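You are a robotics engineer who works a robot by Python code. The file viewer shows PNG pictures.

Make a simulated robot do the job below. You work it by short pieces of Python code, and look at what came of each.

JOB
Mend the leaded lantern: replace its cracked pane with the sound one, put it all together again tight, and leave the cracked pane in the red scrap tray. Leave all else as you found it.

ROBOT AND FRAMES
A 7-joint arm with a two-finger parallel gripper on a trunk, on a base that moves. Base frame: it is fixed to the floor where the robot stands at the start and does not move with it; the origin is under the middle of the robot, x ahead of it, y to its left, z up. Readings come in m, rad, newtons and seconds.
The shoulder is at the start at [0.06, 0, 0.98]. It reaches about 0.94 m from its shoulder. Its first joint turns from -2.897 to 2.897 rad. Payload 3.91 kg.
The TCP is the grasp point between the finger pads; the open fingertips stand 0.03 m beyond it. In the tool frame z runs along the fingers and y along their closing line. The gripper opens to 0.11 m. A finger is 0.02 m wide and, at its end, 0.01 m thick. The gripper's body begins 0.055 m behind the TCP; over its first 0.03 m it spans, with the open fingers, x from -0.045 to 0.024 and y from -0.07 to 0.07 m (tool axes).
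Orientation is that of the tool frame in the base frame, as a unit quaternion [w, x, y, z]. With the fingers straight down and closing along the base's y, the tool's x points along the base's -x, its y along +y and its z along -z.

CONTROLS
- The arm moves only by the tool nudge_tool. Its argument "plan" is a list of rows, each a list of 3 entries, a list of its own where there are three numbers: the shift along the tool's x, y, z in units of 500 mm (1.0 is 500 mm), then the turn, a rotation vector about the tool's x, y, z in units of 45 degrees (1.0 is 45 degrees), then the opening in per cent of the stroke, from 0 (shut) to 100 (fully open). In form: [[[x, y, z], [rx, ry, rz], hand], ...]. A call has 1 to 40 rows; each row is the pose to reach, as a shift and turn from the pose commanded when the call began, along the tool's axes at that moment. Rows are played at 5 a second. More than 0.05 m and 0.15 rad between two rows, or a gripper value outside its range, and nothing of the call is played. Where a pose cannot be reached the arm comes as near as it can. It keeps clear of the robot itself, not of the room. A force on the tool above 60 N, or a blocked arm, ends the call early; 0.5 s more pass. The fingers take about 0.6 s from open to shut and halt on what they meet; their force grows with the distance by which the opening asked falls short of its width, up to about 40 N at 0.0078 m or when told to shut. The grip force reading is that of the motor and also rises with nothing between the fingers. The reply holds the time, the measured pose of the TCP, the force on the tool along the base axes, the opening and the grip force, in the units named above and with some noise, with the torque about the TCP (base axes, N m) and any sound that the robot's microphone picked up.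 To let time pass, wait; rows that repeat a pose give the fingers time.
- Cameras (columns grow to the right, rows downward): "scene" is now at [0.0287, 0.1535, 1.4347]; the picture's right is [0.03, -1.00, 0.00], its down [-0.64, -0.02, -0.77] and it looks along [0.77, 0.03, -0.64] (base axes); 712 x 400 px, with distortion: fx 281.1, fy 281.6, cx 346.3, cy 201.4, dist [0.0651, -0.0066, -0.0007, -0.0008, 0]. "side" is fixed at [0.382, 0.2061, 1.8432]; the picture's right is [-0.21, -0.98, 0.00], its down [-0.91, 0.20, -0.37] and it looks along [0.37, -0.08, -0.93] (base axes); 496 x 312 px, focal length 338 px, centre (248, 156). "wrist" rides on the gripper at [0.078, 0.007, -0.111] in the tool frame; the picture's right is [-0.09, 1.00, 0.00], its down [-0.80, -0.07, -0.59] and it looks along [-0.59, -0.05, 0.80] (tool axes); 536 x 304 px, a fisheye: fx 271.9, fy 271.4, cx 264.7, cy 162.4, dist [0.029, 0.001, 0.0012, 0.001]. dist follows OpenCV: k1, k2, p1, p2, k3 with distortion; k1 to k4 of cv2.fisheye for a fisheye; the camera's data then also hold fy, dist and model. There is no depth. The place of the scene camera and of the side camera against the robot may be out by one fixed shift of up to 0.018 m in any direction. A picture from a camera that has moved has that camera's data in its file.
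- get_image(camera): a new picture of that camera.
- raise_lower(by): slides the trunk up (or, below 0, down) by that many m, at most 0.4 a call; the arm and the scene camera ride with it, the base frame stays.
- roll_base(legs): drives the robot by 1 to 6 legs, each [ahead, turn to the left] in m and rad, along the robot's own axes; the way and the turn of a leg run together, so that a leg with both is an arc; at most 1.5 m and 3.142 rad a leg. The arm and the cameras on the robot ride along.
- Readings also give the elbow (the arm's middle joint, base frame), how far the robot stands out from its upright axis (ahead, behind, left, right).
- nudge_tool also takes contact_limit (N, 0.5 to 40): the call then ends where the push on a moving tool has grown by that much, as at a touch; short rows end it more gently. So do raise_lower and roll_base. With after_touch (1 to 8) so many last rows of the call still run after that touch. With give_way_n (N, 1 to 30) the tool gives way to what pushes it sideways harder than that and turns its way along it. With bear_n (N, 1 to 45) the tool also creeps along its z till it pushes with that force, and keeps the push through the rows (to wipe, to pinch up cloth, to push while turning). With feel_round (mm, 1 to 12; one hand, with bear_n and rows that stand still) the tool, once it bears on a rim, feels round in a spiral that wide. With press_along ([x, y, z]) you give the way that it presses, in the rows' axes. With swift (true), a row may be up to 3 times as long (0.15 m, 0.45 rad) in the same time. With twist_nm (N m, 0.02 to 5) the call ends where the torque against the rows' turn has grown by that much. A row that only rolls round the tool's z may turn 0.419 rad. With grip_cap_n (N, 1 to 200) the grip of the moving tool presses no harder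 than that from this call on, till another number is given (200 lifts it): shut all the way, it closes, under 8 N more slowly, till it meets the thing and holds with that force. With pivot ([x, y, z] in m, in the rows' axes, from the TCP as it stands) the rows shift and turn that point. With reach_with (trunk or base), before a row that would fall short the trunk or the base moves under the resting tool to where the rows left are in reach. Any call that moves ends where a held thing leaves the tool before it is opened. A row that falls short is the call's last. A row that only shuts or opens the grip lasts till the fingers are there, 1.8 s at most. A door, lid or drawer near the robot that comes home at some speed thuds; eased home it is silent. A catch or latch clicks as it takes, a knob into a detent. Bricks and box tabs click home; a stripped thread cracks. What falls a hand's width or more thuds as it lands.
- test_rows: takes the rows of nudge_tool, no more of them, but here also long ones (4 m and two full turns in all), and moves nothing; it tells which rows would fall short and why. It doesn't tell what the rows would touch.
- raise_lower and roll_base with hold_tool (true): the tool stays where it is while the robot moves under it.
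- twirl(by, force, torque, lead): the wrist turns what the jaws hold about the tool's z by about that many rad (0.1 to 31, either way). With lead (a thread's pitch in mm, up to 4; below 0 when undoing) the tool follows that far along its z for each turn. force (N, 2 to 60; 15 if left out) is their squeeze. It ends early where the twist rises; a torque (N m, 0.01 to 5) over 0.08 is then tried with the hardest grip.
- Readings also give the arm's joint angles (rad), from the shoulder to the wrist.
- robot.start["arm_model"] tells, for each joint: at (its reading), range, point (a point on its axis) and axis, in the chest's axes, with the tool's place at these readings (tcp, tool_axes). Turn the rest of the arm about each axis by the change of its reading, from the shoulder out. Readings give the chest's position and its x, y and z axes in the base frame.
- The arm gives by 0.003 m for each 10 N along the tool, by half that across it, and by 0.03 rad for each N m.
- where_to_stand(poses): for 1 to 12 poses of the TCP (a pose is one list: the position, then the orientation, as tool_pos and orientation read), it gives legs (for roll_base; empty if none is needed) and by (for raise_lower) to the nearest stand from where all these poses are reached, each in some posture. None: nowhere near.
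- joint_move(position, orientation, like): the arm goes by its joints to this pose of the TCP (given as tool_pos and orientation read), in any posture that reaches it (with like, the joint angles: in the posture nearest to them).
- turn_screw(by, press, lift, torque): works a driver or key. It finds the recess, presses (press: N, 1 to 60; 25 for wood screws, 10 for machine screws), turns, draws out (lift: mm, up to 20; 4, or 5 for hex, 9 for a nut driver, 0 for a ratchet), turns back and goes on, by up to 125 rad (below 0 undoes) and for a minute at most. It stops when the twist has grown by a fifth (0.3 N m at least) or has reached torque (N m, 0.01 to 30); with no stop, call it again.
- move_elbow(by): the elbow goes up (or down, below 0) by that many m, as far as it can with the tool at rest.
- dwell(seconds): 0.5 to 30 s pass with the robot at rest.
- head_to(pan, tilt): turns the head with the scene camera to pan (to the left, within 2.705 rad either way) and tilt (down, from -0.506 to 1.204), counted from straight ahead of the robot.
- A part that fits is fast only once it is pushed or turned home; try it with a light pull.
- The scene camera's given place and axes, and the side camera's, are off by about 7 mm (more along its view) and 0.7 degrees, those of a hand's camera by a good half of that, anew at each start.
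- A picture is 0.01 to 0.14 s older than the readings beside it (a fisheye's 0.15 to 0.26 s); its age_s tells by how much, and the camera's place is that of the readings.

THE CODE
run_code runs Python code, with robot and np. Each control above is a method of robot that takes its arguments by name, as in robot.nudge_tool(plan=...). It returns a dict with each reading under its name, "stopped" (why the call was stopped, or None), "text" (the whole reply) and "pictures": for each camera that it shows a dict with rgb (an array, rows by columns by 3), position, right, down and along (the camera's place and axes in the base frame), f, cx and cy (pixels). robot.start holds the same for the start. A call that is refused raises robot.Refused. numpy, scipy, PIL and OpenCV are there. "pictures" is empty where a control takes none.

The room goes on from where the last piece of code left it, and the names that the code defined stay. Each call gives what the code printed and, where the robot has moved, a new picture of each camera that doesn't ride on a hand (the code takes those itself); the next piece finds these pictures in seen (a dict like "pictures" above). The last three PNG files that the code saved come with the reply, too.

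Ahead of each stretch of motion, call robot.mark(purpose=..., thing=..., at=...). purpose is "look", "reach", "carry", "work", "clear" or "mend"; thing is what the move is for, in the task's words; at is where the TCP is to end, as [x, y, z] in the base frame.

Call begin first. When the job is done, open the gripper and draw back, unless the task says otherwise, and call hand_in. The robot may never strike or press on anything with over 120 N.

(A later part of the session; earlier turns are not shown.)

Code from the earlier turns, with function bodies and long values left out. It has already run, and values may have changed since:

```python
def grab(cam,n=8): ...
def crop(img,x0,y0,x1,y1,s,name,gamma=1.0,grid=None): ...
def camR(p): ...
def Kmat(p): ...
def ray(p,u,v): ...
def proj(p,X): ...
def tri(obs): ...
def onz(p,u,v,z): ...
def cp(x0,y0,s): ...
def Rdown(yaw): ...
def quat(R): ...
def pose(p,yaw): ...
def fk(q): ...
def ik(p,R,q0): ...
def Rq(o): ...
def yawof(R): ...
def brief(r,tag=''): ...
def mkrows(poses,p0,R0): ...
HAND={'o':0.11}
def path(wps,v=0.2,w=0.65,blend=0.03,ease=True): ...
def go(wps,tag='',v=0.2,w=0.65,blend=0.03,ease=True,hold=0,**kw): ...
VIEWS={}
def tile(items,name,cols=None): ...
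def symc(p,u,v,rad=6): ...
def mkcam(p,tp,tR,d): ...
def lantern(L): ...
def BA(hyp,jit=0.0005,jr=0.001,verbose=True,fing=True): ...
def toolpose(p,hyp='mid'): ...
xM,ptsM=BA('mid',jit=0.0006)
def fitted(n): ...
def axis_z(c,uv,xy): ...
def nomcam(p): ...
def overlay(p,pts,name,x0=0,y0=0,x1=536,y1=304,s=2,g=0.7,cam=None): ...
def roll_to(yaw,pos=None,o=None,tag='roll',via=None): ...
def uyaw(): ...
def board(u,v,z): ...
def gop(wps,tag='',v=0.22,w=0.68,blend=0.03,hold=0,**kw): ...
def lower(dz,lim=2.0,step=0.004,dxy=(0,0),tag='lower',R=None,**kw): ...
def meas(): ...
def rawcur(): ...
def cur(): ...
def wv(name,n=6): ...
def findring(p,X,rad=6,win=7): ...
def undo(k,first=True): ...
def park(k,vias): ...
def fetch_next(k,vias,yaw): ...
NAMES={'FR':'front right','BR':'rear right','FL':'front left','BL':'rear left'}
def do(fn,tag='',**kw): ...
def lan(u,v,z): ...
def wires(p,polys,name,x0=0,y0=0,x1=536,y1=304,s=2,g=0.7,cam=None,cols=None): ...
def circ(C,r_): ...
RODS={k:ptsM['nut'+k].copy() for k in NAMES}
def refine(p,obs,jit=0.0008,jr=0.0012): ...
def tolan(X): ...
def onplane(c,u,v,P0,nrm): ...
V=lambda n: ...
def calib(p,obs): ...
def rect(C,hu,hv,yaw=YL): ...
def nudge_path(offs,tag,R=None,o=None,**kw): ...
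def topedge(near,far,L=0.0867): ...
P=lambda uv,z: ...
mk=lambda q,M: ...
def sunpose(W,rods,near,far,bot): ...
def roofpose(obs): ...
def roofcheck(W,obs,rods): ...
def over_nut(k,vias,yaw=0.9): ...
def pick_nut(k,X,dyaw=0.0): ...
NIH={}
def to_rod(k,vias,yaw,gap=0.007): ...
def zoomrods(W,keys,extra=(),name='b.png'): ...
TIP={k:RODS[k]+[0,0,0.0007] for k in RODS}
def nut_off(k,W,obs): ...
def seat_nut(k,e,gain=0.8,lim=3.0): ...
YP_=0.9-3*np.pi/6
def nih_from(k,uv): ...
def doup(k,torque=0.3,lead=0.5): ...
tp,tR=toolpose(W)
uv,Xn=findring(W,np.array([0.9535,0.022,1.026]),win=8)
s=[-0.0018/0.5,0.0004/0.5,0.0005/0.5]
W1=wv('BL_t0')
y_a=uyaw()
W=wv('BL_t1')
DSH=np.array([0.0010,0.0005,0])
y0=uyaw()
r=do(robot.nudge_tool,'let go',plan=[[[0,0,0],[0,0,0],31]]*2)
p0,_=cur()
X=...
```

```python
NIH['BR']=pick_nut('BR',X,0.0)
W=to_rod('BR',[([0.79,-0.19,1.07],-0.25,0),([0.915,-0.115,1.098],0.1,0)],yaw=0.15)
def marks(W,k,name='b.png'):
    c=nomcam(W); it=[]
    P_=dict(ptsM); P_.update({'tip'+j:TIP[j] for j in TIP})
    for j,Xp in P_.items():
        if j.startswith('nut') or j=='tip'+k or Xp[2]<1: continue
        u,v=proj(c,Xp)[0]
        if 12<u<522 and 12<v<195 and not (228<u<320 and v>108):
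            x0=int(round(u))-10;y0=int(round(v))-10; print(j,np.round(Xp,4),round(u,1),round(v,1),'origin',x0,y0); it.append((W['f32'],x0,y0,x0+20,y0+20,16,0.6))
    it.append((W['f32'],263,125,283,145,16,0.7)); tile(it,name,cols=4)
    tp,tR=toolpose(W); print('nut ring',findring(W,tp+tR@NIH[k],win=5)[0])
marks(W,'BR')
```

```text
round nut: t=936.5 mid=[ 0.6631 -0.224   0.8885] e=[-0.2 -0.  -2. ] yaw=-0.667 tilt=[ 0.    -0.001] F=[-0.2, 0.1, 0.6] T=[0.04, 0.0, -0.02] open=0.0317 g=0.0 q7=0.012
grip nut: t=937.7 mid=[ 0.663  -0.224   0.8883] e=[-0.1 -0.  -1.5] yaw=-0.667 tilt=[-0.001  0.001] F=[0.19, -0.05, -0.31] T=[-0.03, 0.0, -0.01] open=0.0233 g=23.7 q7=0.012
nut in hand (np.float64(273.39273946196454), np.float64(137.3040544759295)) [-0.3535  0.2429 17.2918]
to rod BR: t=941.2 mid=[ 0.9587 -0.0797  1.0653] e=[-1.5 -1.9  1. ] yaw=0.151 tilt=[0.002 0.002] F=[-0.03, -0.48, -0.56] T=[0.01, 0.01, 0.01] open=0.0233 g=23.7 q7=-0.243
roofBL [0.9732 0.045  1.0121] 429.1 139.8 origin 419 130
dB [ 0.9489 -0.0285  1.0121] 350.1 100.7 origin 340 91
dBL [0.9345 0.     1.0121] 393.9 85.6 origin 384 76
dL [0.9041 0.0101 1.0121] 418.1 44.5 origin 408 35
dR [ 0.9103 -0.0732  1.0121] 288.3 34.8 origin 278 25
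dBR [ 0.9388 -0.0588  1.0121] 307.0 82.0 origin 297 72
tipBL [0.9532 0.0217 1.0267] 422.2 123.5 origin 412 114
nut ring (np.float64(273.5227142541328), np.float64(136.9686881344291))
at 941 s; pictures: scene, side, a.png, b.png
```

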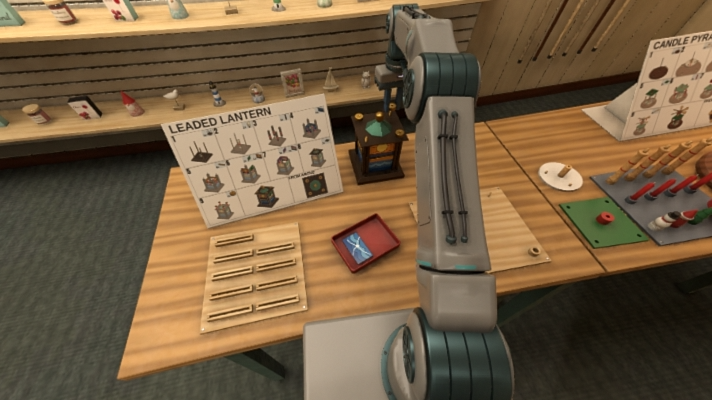

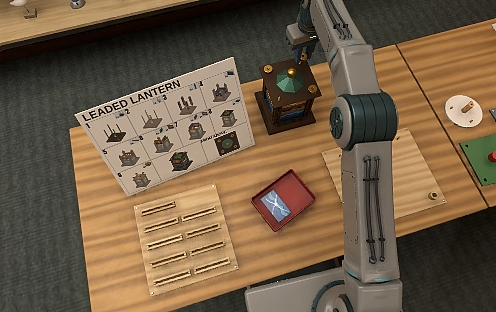

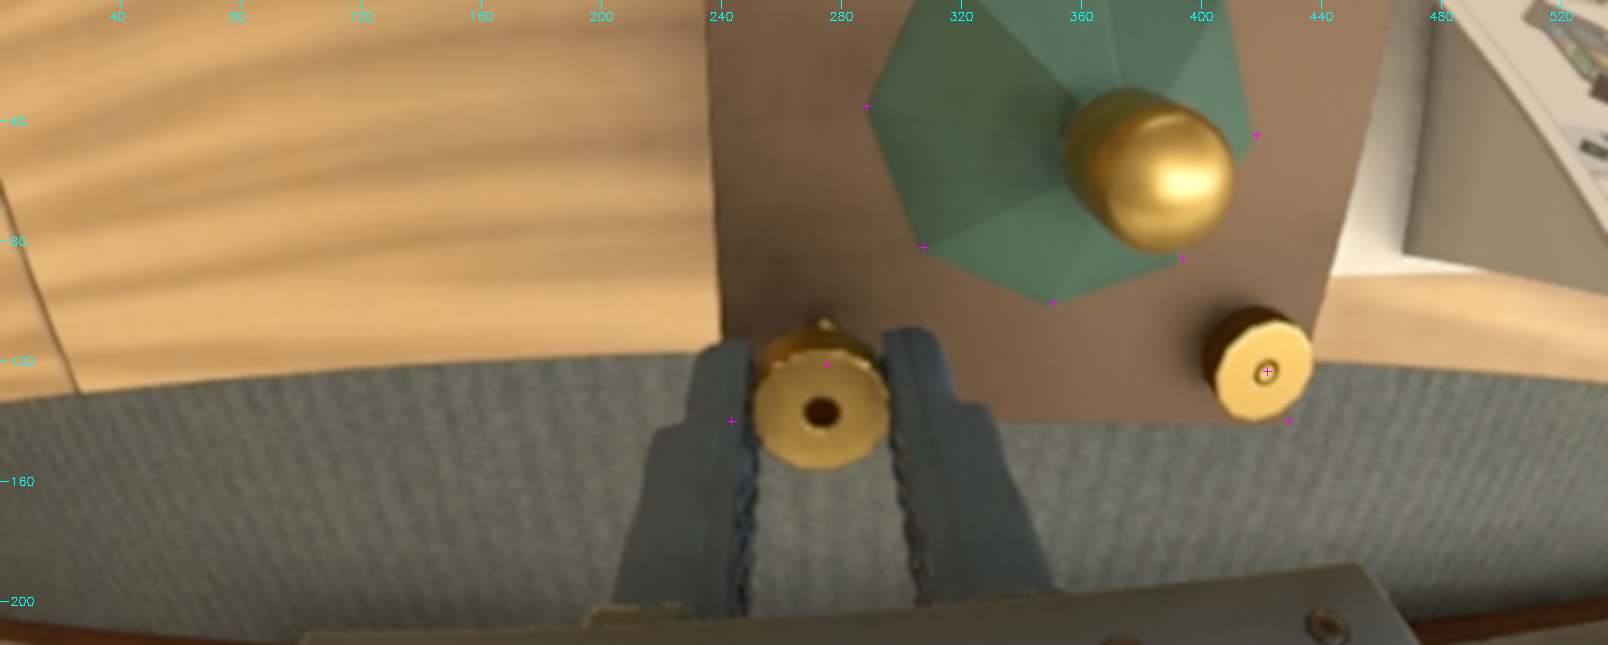

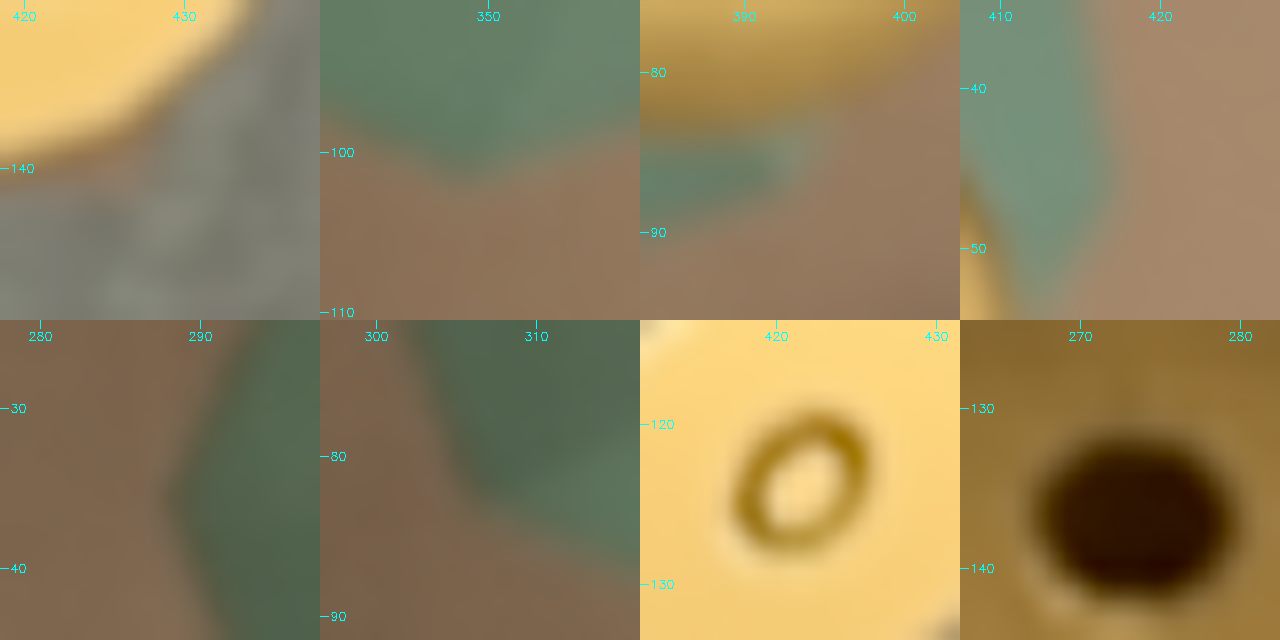

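```python
NIH['BR']=nih_from('BR',(273.4,137.0)); print(NIH['BR']*1000)
ro=[(ptsM['dB'],(348.7,102.3)),(ptsM['dBL'],(393.2,87.5)),(ptsM['dL'],(417.7,46.2)),(ptsM['dR'],(287.7,36.0)),(ptsM['dBR'],(305.8,83.0))]
e1=nut_off('BR',W,[(TIP['BL']-[0,0,0.0004],(421.6,123.7))]); e2=nut_off('BR',W,ro)
print('rod foot predicted',proj(nomcam(W),RODS['BR']-[0,0,0.014]))
e=0.6*e1+0.4*e2; print(e*1000)
assert np.linalg.norm(e[:2])<0.004
r=seat_nut('BR',e,gain=0.9,lim=7)
W=wv('onBR'); overlay(W,ptsM,'a.png',200,0,480,200,4)
```

```text
[-0.1642  0.261  17.292 ]
refine [-0.31  0.16 -0.02  0.01  0.03  0.07] res [ 0.03 -0.03]
nut bottom - rod tip [-1.971  -1.7     7.2979] tilt [0.0015 0.0018] true-cmd [-1.2966 -1.0766  0.6403]
refine [-0.82  0.62 -0.52 -0.33 -0.05  1.35] res [ 0.52 -0.18 -0.03 -0.45 -0.25 -0.26 -0.36  0.27  0.28  0.47]
nut bottom - rod tip [-2.4793 -1.252   6.7985] tilt [0.0016 0.0014] true-cmd [-1.807 -0.618  0.141]
rod foot predicted [[274.4609 111.1065]]
[-2.1743 -1.5208  7.0982]
nut on BR: t=943.4 mid=[ 0.9604 -0.0774  1.0472] e=[-1.2 -0.2  3.1] yaw=0.152 tilt=[-0.001  0.002] F=[-2.9, -0.7, 3.9] T=[-0.01, 0.15, -0.01] open=0.0233 g=22.9 q7=-0.237
nut bottom over roof 3.868125059143024
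at 943 s; pictures: scene, side, a.png
```

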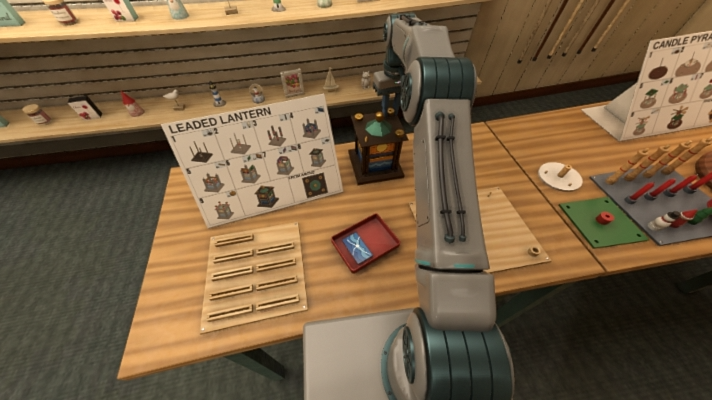

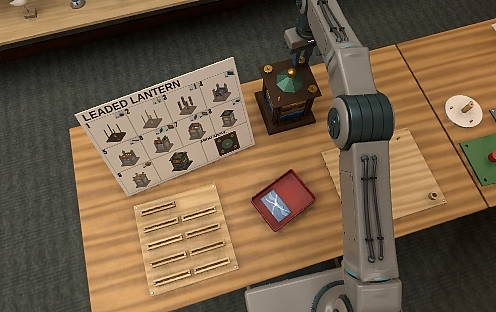

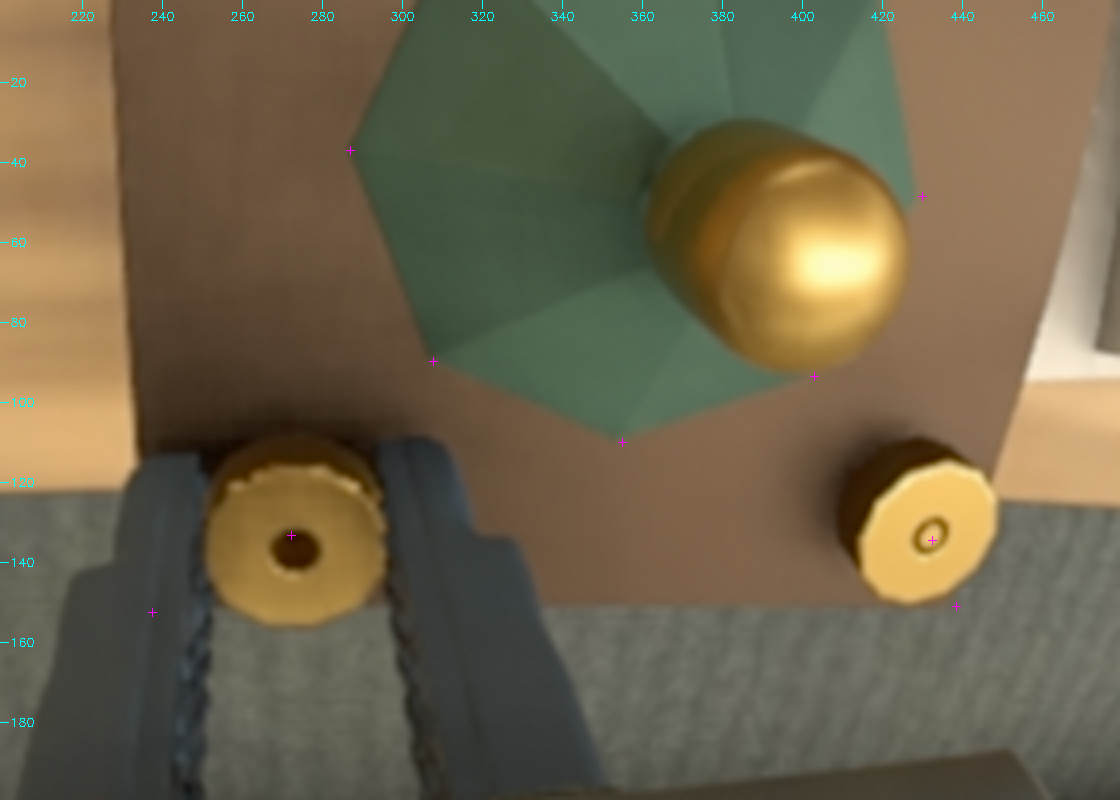

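```python
robot.mark(purpose='work',thing=NAMES['BR']+' thumb nut: screw tight',at=[float(RODS['BR'][0]),float(RODS['BR'][1]),1.045])
r=nudge_path([[-0.0008,-0.0002,0.0028]],'ease')
r=doup('BR')
W=wv('BR_mid'); overlay(W,ptsM,'a.png',0,0,536,215,3); print(uyaw())
```

```text
ease: t=943.8 mid=[ 0.9605 -0.0774  1.0471] e=[-0.3 -0.1  0.3] yaw=0.152 tilt=[-0.002  0.002] F=[-4.6, 0.0, -2.8] T=[-0.03, 0.04, 0.02] open=0.0233 g=23.4 q7=-0.237
twirl on BR: t=1002.5 mid=[ 0.9603 -0.0783  1.0453] e=[-0.5 -1.   0. ] yaw=-3.005 tilt=[-0.008  0.002] F=[-0.28, 0.04, -0.6] T=[0.02, 0.02, 0.0] open=0.0367 g=0.1 q7=2.714
    extra {'fingers rolled': 18.85, 'strokes': 7}
-3.0048179952387306
at 1003 s; pictures: scene, side, a.png
```

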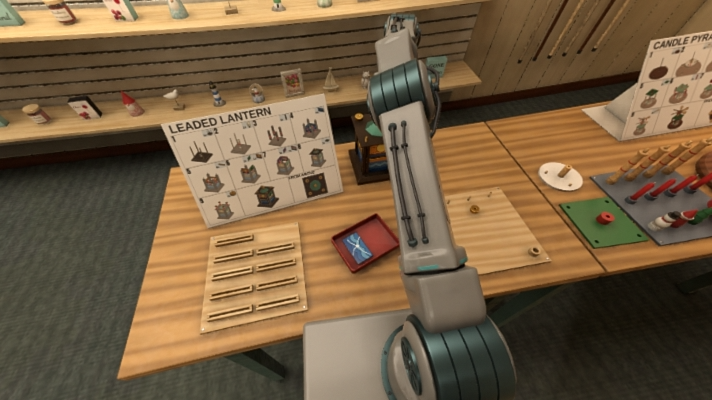

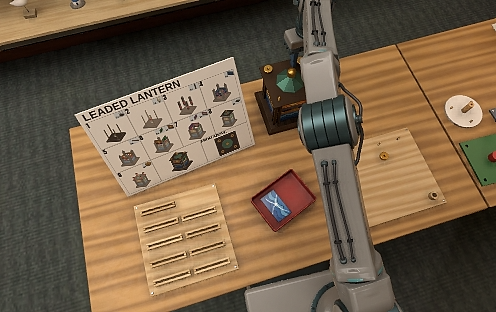

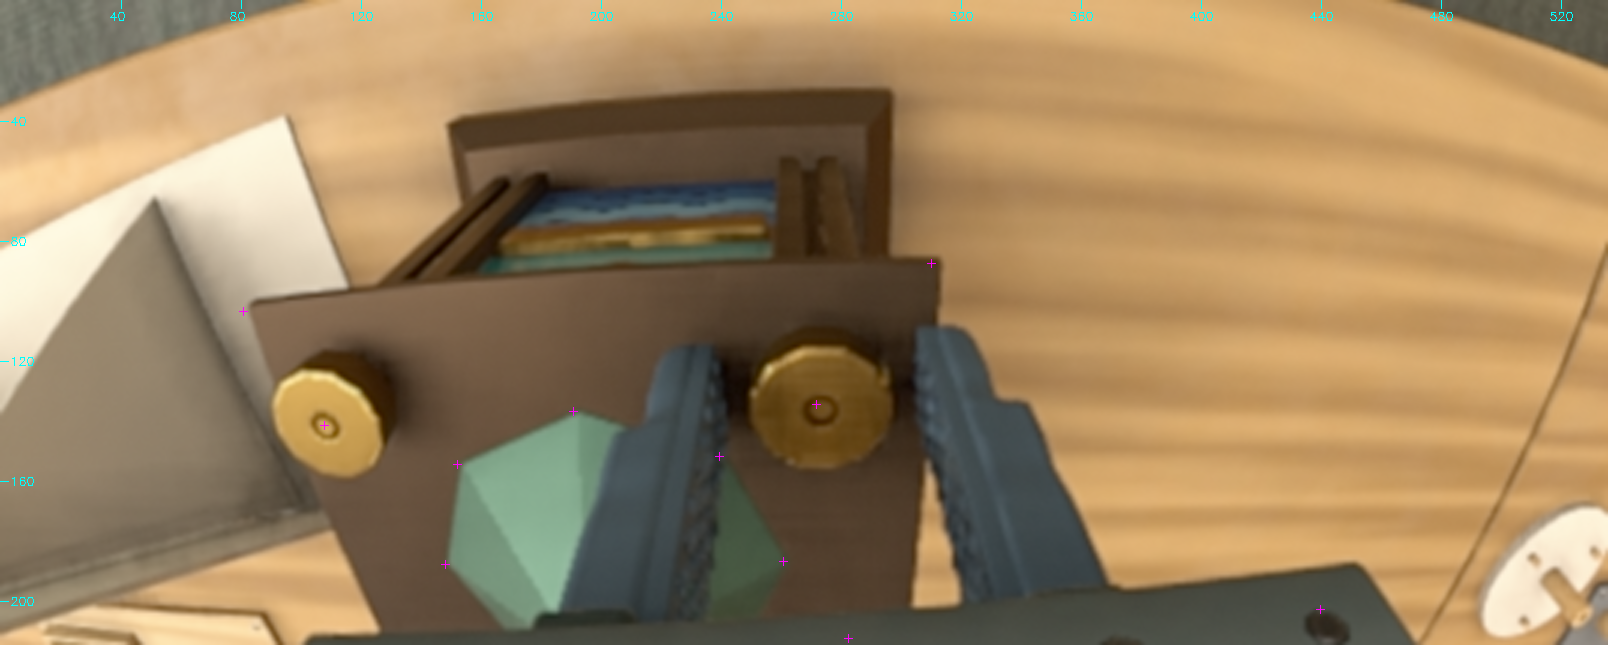

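```python
r=doup('BR',lead=0.4)
W=wv('BR_done'); overlay(W,ptsM,'a.png',0,0,536,215,3); print(uyaw())
```

```text
twirl on BR: t=1055.4 mid=[ 0.9598 -0.0771  1.043 ] e=[-0.6  1.   0. ] yaw=-0.856 tilt=[-0.006  0.008] F=[-0.11, 0.19, 0.04] T=[0.01, 0.0, 0.0] open=0.0372 g=0.1 q7=0.696
    STOP: the twist at the wrist rose to the torque asked for
    extra {'fingers rolled': 7.243, 'strokes': 6}
-0.8562205814111771
at 1055 s; pictures: scene, side, a.png
```

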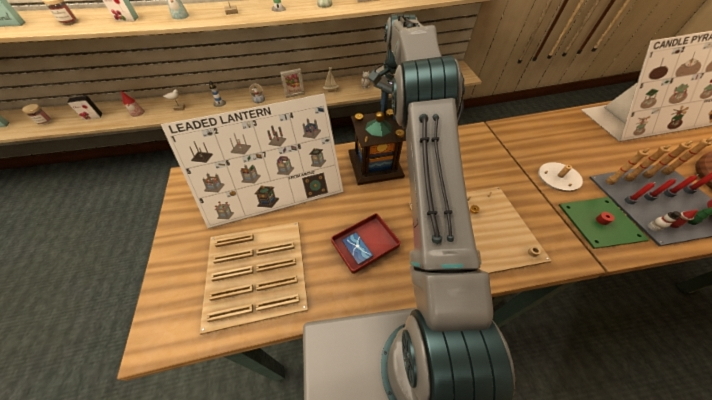

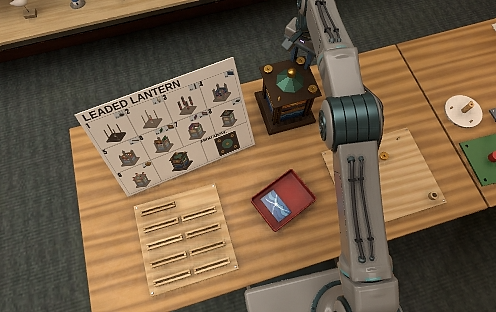

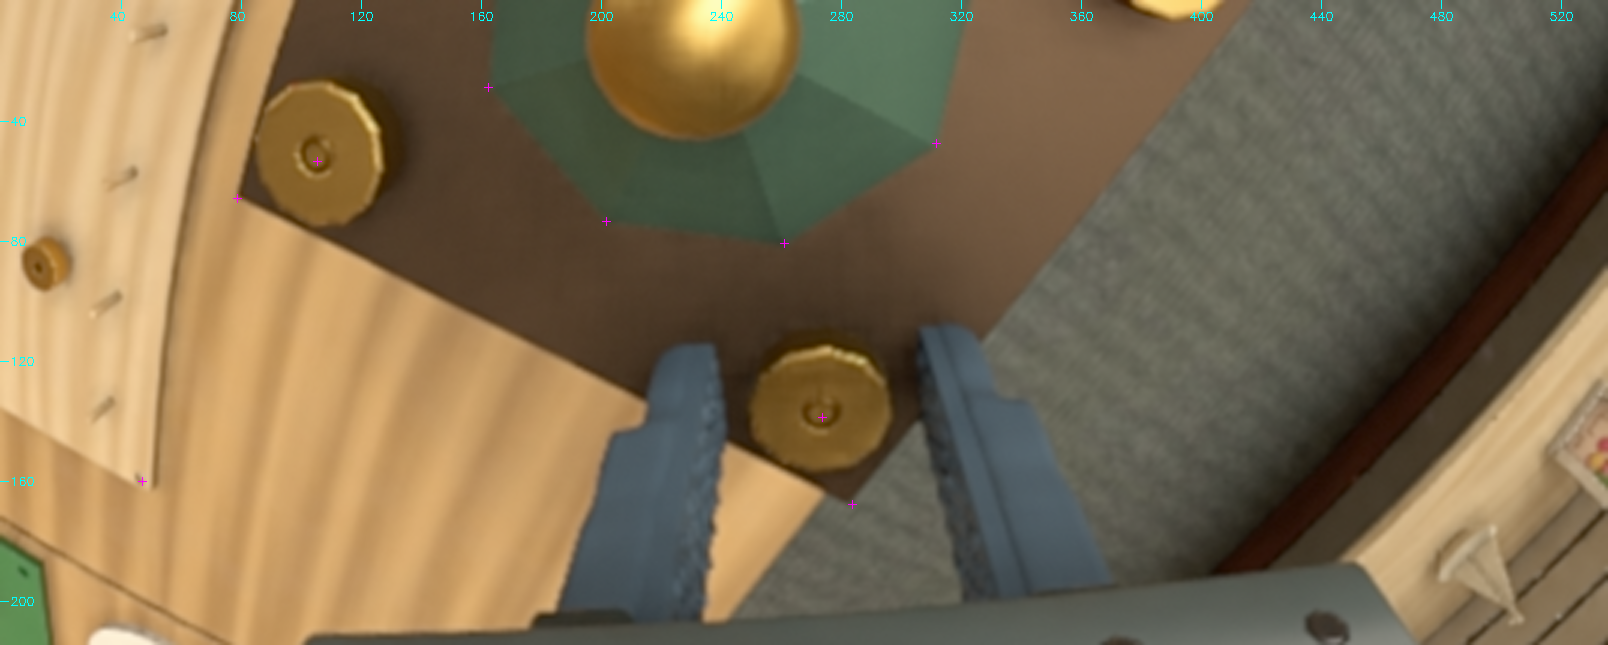

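```python
p0,_=cur(); y0=uyaw()
X=over_nut('FL',[(p0+[0,0,0.022],y0,0.038),(p0+[-0.002,-0.004,0.046],y0,0.04),([0.89,-0.15,1.088],-0.8,0.04),([0.76,-0.235,1.04],-0.72,0.04)],yaw=YP_)
```

```text
to nut FL: t=1059.0 mid=[ 0.6669 -0.2873  0.9084] e=[-1.4 -0.5  1.9] yaw=-0.672 tilt=[0.004 0.   ] F=[0.42, 0.07, 0.15] T=[-0.01, 0.0, -0.03] open=0.0396 g=0.1 q7=-0.061
(np.float64(275.17876924265084), np.float64(122.47959001541071)) [ 0.6698 -0.2872  0.871 ] [ 1.4551 -0.4134]
at 1059 s; pictures: scene, side, a.png
```

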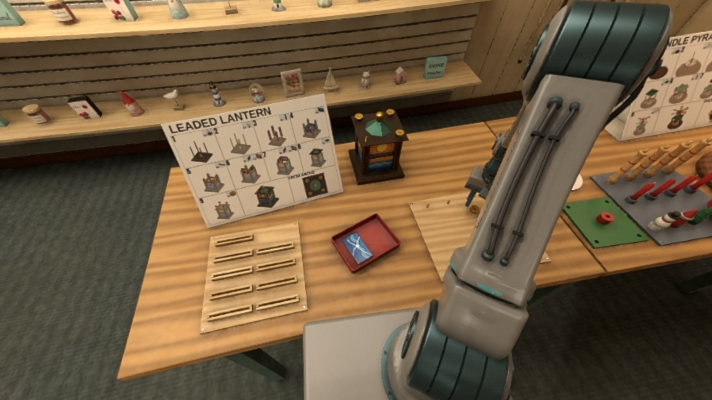

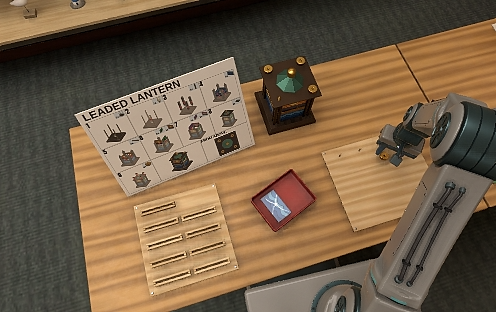

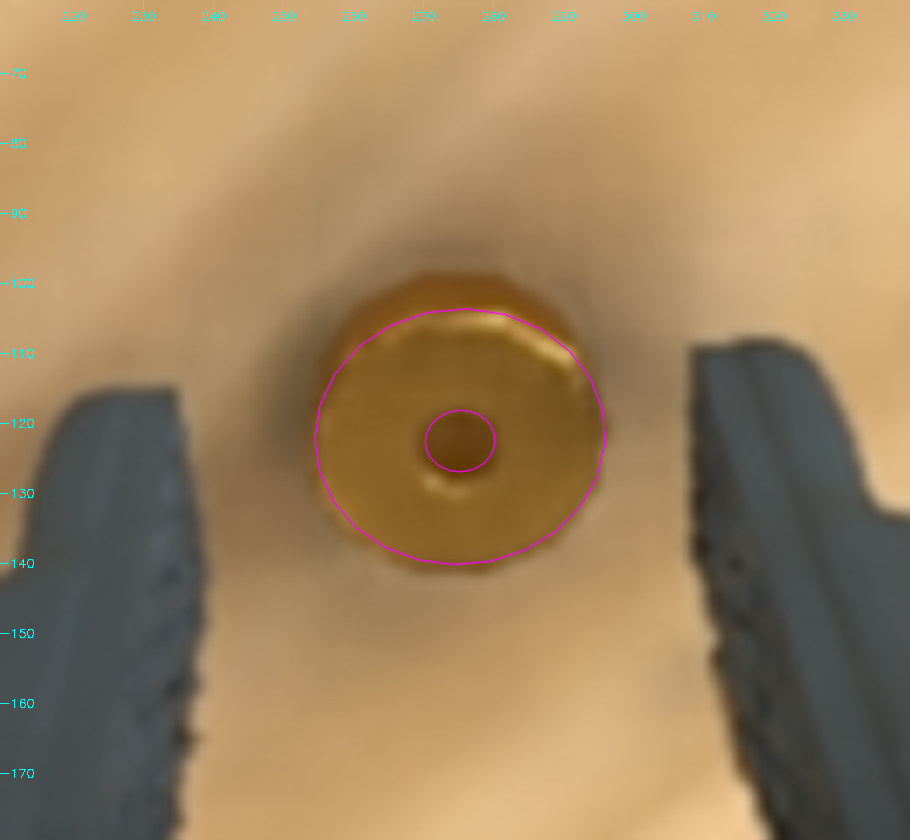

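```python
NIH['FL']=pick_nut('FL',X,0.0)
W=to_rod('FL',[([0.745,-0.15,1.055],-0.3,0),([0.825,-0.015,1.097],0.1,0)],yaw=0.15)
marks(W,'FL')
```

```text
round nut: t=1060.4 mid=[ 0.6696 -0.2865  0.8887] e=[-0.6  0.4 -0.5] yaw=-0.672 tilt=[0.005 0.   ] F=[-0.6, 0.0, 1.0] T=[-0.01, -0.02, 0.01] open=0.033 g=0.0 q7=-0.061
grip nut: t=1061.6 mid=[ 0.6695 -0.2862  0.8887] e=[-0.4  0.6 -0.4] yaw=-0.672 tilt=[ 0.005 -0.001] F=[0.04, -0.01, 0.13] T=[0.03, -0.03, 0.0] open=0.0233 g=22.5 q7=-0.059
nut in hand (np.float64(272.9066281386779), np.float64(137.43793297382362)) [-0.6673 -0.0314 17.715 ]
to rod FL: t=1065.3 mid=[0.856  0.0138 1.0658] e=[ 2.8 -0.5  1.1] yaw=0.156 tilt=[-0.001 -0.002] F=[-0.03, 0.15, -0.3] T=[0.03, 0.03, 0.0] open=0.0233 g=23.4 q7=-0.066
roofFR [ 0.8413 -0.1081  1.0121] 96.9 85.5 origin 87 75
roofFL [0.8307 0.0344 1.0121] 308.0 73.9 origin 298 64
dF [ 0.8656 -0.0347  1.0121] 198.6 118.0 origin 189 108
dFR [ 0.88   -0.0632  1.0121] 161.7 134.8 origin 152 125
dR [ 0.9103 -0.0732  1.0121] 155.6 167.6 origin 146 158
tipFR [ 0.8613 -0.0849  1.0267] 121.3 120.8 origin 111 111
nut ring (np.float64(273.33780016436265), np.float64(135.4722741807158))
at 1065 s; pictures: scene, side, a.png, b.png
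```

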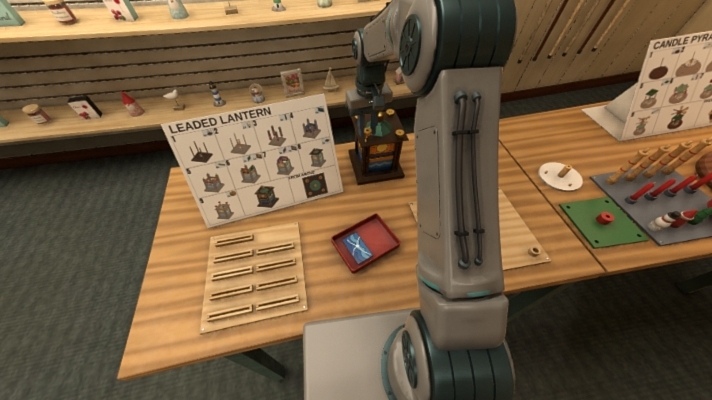

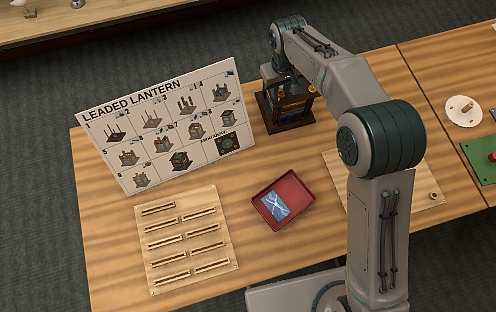

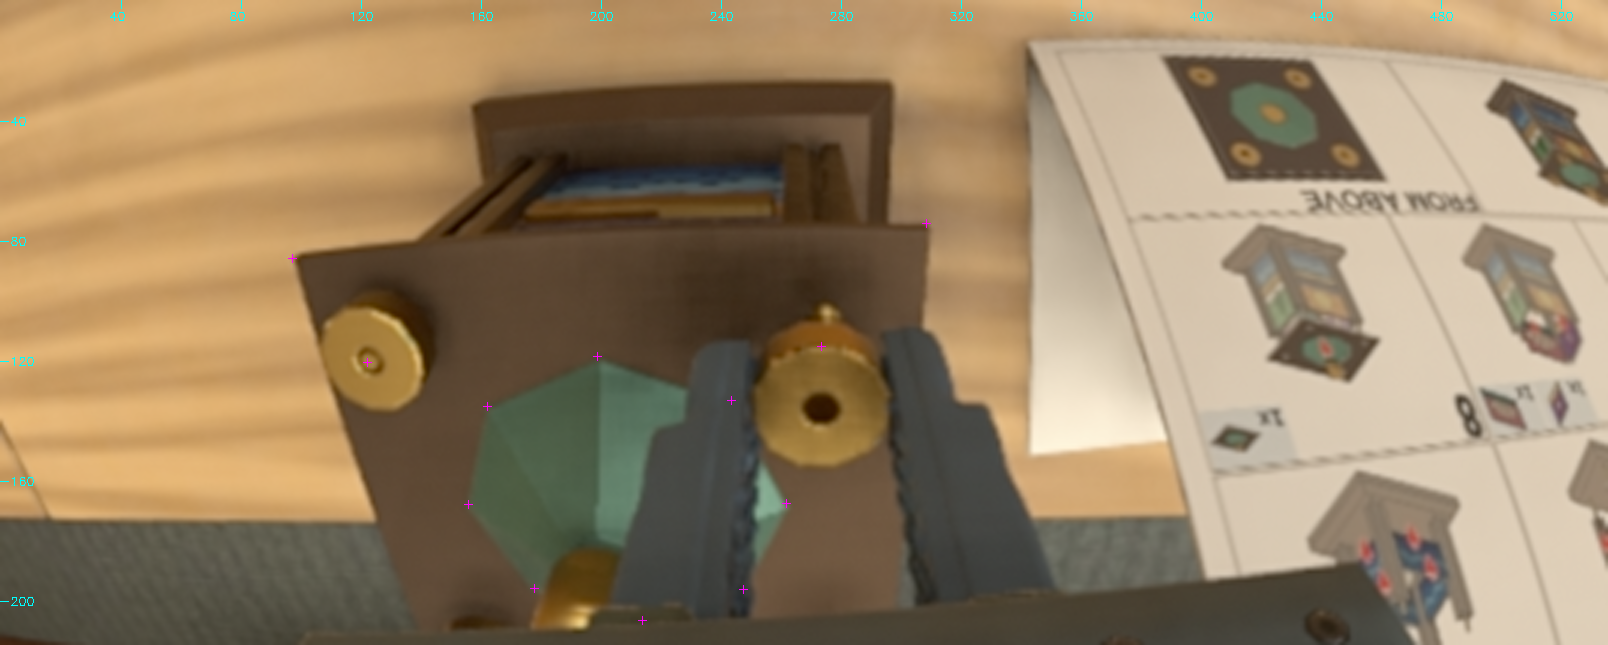

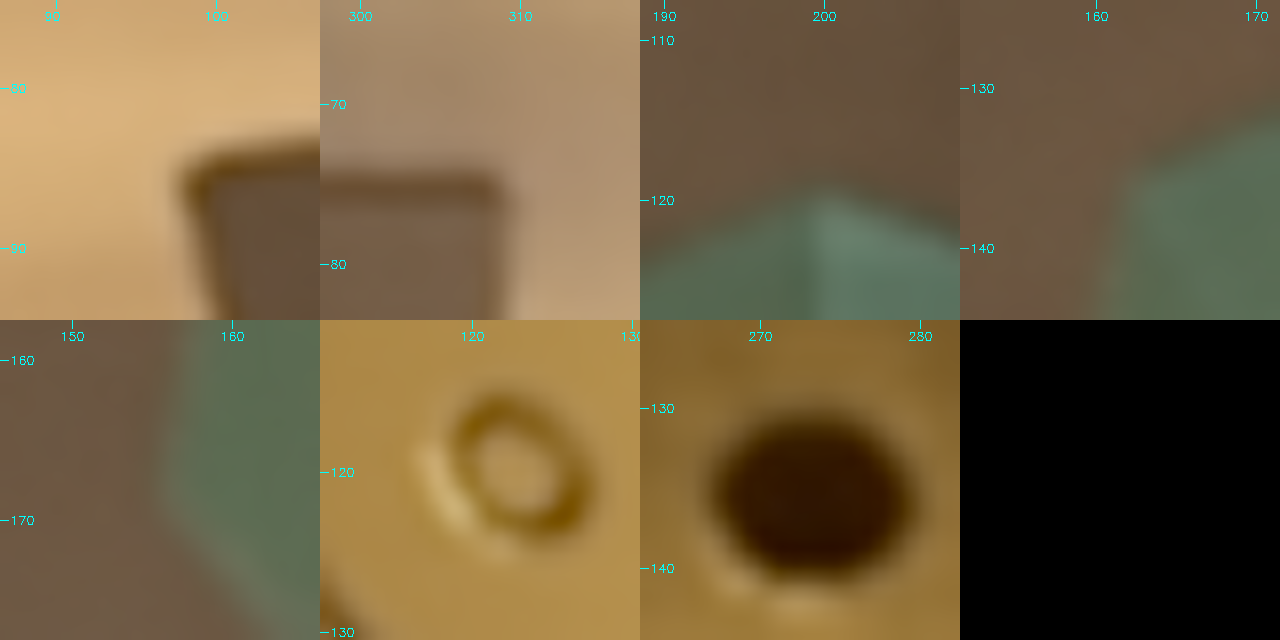

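```python
NIH['FL']=nih_from('FL',(273.3,135.5)); print(NIH['FL']*1000)
ro=[(ptsM['dF'],(199.5,119.3)),(ptsM['dFR'],(162,136)),(ptsM['dR'],(155.6,168.6)),(ptsM['roofFL'],(309.2,75.8)),(ptsM['roofFR'],(97.8,86.3))]
e1=nut_off('FL',W,[(RODS['FR'],(123.0,119.6))]); e2=nut_off('FL',W,ro)
print('rod foot predicted',proj(nomcam(W),RODS['FL']-[0,0,0.014]))
wires(W,[circ(RODS['FL']-[0,0,0.014],0.0023)],'a.png',260,92,290,118,28,0.7)
wires(VIEWS['rodBR'],[circ(RODS['BR']-[0,0,0.014],0.0023)],'b.png',260,92,290,118,28,0.7)
```

```text
[ 0.5261  0.2708 17.7104]
refine [ 0.18 -0.69  0.51 -0.18 -0.02  0.03] res [-0.1   0.05]
nut bottom - rod tip [ 1.6931 -1.1579  7.8762] tilt [-0.001  -0.0024] true-cmd [ 1.9813 -1.0218  1.201 ]
refine [-0.75 -0.55 -0.52 -0.44  0.22  1.31] res [-0.14  0.01  0.29 -0.05  0.56  0.08 -0.24 -0.38 -0.41  0.22]
nut bottom - rod tip [ 0.7482 -1.0258  6.8459] tilt [-0.0012 -0.0026] true-cmd [ 1.0443 -0.8807  0.1705]
rod foot predicted [[272.7206 105.4263]]
at 1065 s; pictures: a.png, b.png
```

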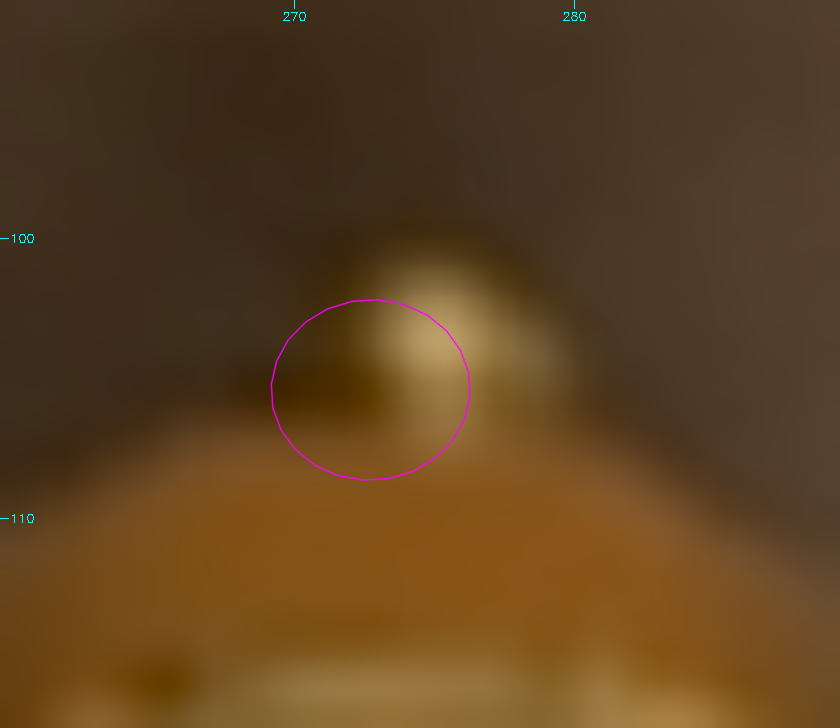

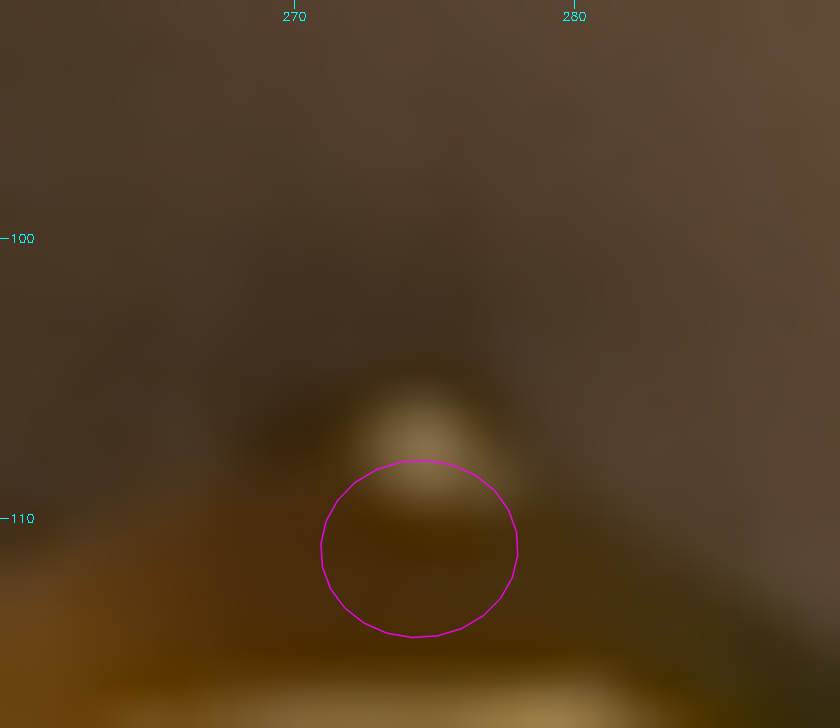

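```python
e=np.array([0.0013,-0.0016,0.0056])
r=seat_nut('FL',e,gain=0.9,lim=7)
W=wv('onFL'); overlay(W,ptsM,'a.png',80,40,400,200,4)
```

```text
nut on FL: t=1067.5 mid=[0.8541 0.0153 1.0462] e=[ 1.  -0.3  0.2] yaw=0.154 tilt=[ 0.002 -0.002] F=[2.3, -0.5, 4.3] T=[0.04, 0.03, -0.04] open=0.0233 g=23.0 q7=-0.061
nut bottom over roof 2.459888424195533
at 1068 s; pictures: scene, side, a.png
```

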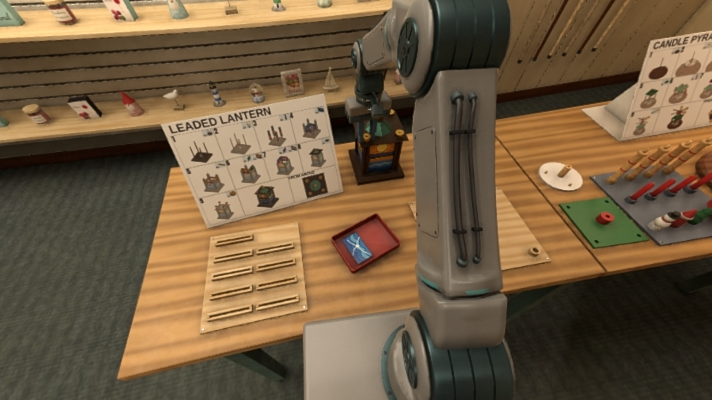

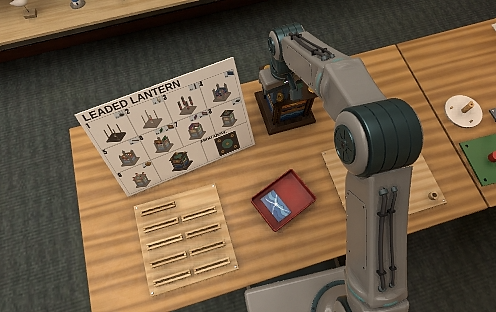

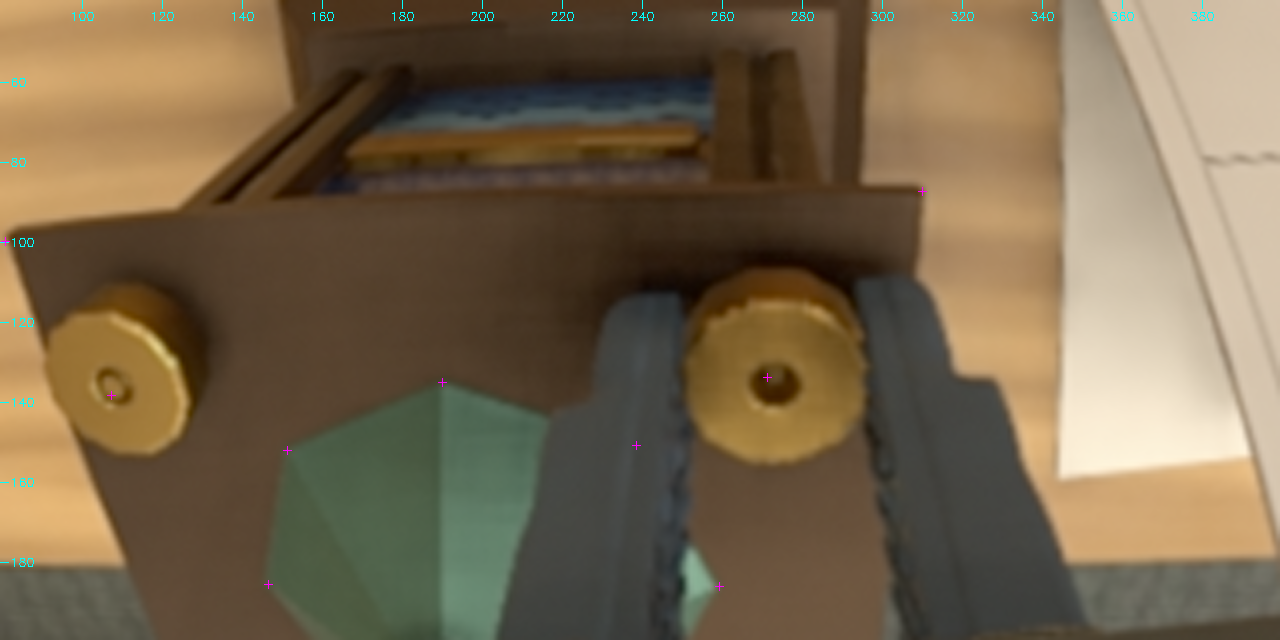

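```python
robot.mark(purpose='work',thing=NAMES['FL']+' thumb nut: screw tight',at=[float(RODS['FL'][0]),float(RODS['FL'][1]),1.045])
r=nudge_path([[0.0004,0,0.0017]],'ease')
r=doup('FL',lead=0.4)
W=wv('FL_mid'); overlay(W,ptsM,'a.png',0,0,536,215,3); print(uyaw())
```

```text
ease: t=1067.9 mid=[0.8541 0.0153 1.0462] e=[ 0.7 -0.3 -1.5] yaw=0.154 tilt=[ 0.    -0.002] F=[-0.1, -0.2, 1.5] T=[0.01, -0.03, -0.01] open=0.0233 g=22.5 q7=-0.061
twirl on FL: t=1127.0 mid=[0.8531 0.0147 1.0443] e=[-0.6 -0.7  0. ] yaw=2.943 tilt=[0.004 0.009] F=[-0.1, -0.23, -0.49] T=[-0.01, -0.04, 0.03] open=0.0364 g=0.0 q7=2.971
    extra {'fingers rolled': 19.199, 'strokes': 7}
-3.3406060264566126
at 1127 s; pictures: scene, side, a.png
```

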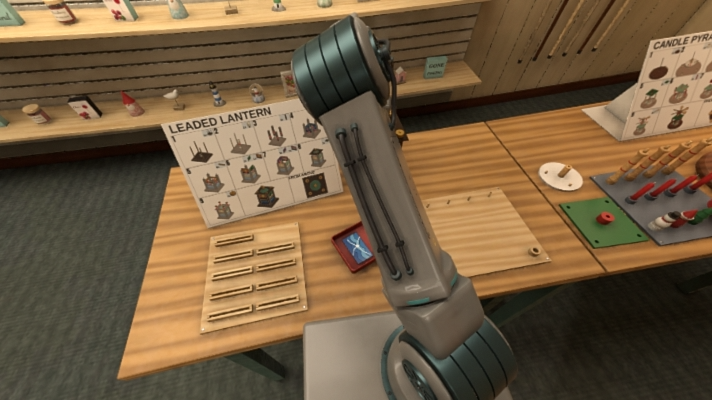

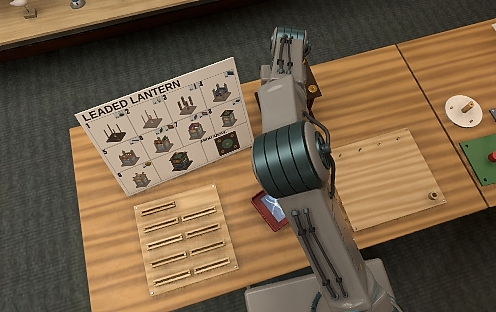

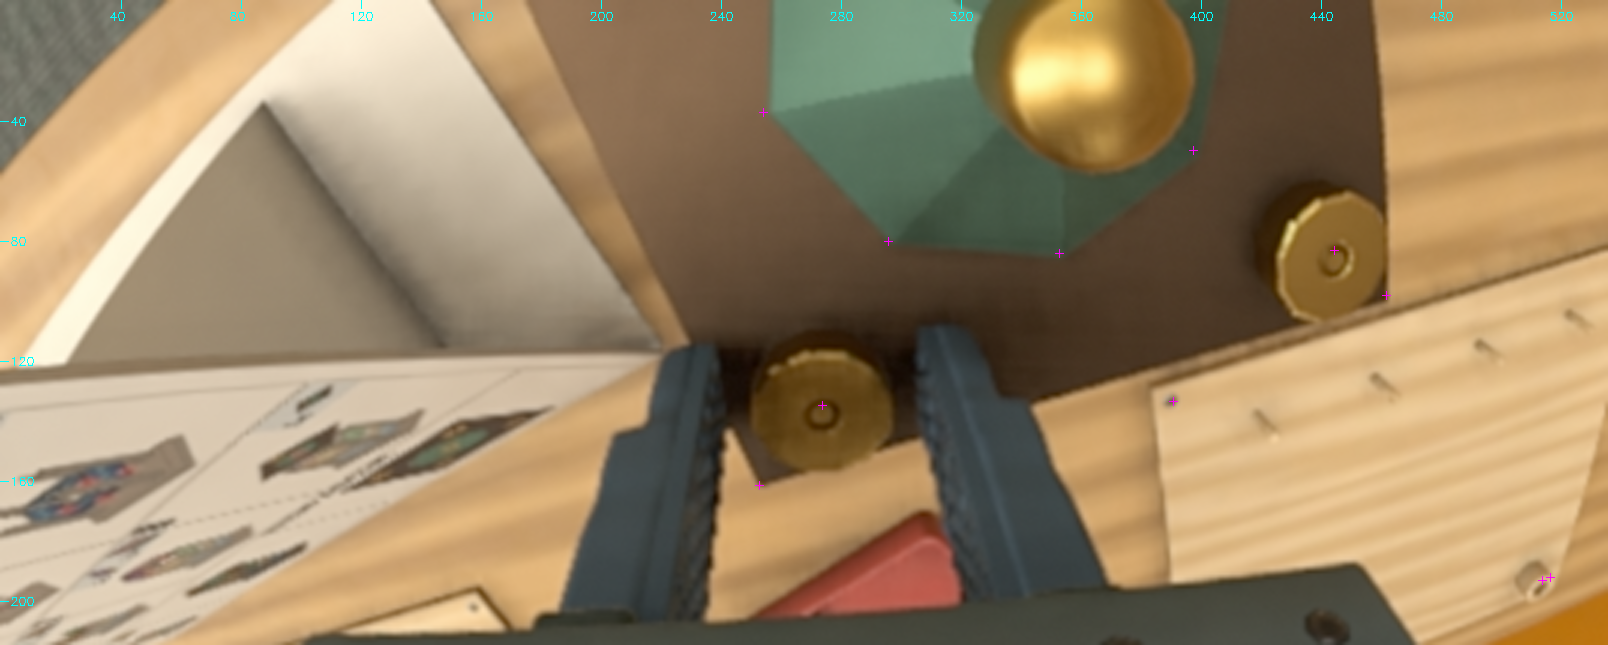

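```python
r=doup('FL',lead=0.3)
W=wv('FL_done'); overlay(W,ptsM,'a.png',0,0,536,215,3); print(uyaw())
```

```text
twirl on FL: t=1207.5 mid=[0.8541 0.0166 1.0512] e=[1.  1.8 0. ] yaw=-1.292 tilt=[0.006 0.004] F=[-0.09, 0.17, -0.1] T=[0.03, 0.03, -0.01] open=0.1103 g=0.0 q7=1.176
    STOP: the twist at the wrist rose to the torque asked for
    extra {'fingers rolled': 7.051, 'strokes': 6}
-1.2922708199354822
at 1208 s; pictures: scene, side, a.png
```

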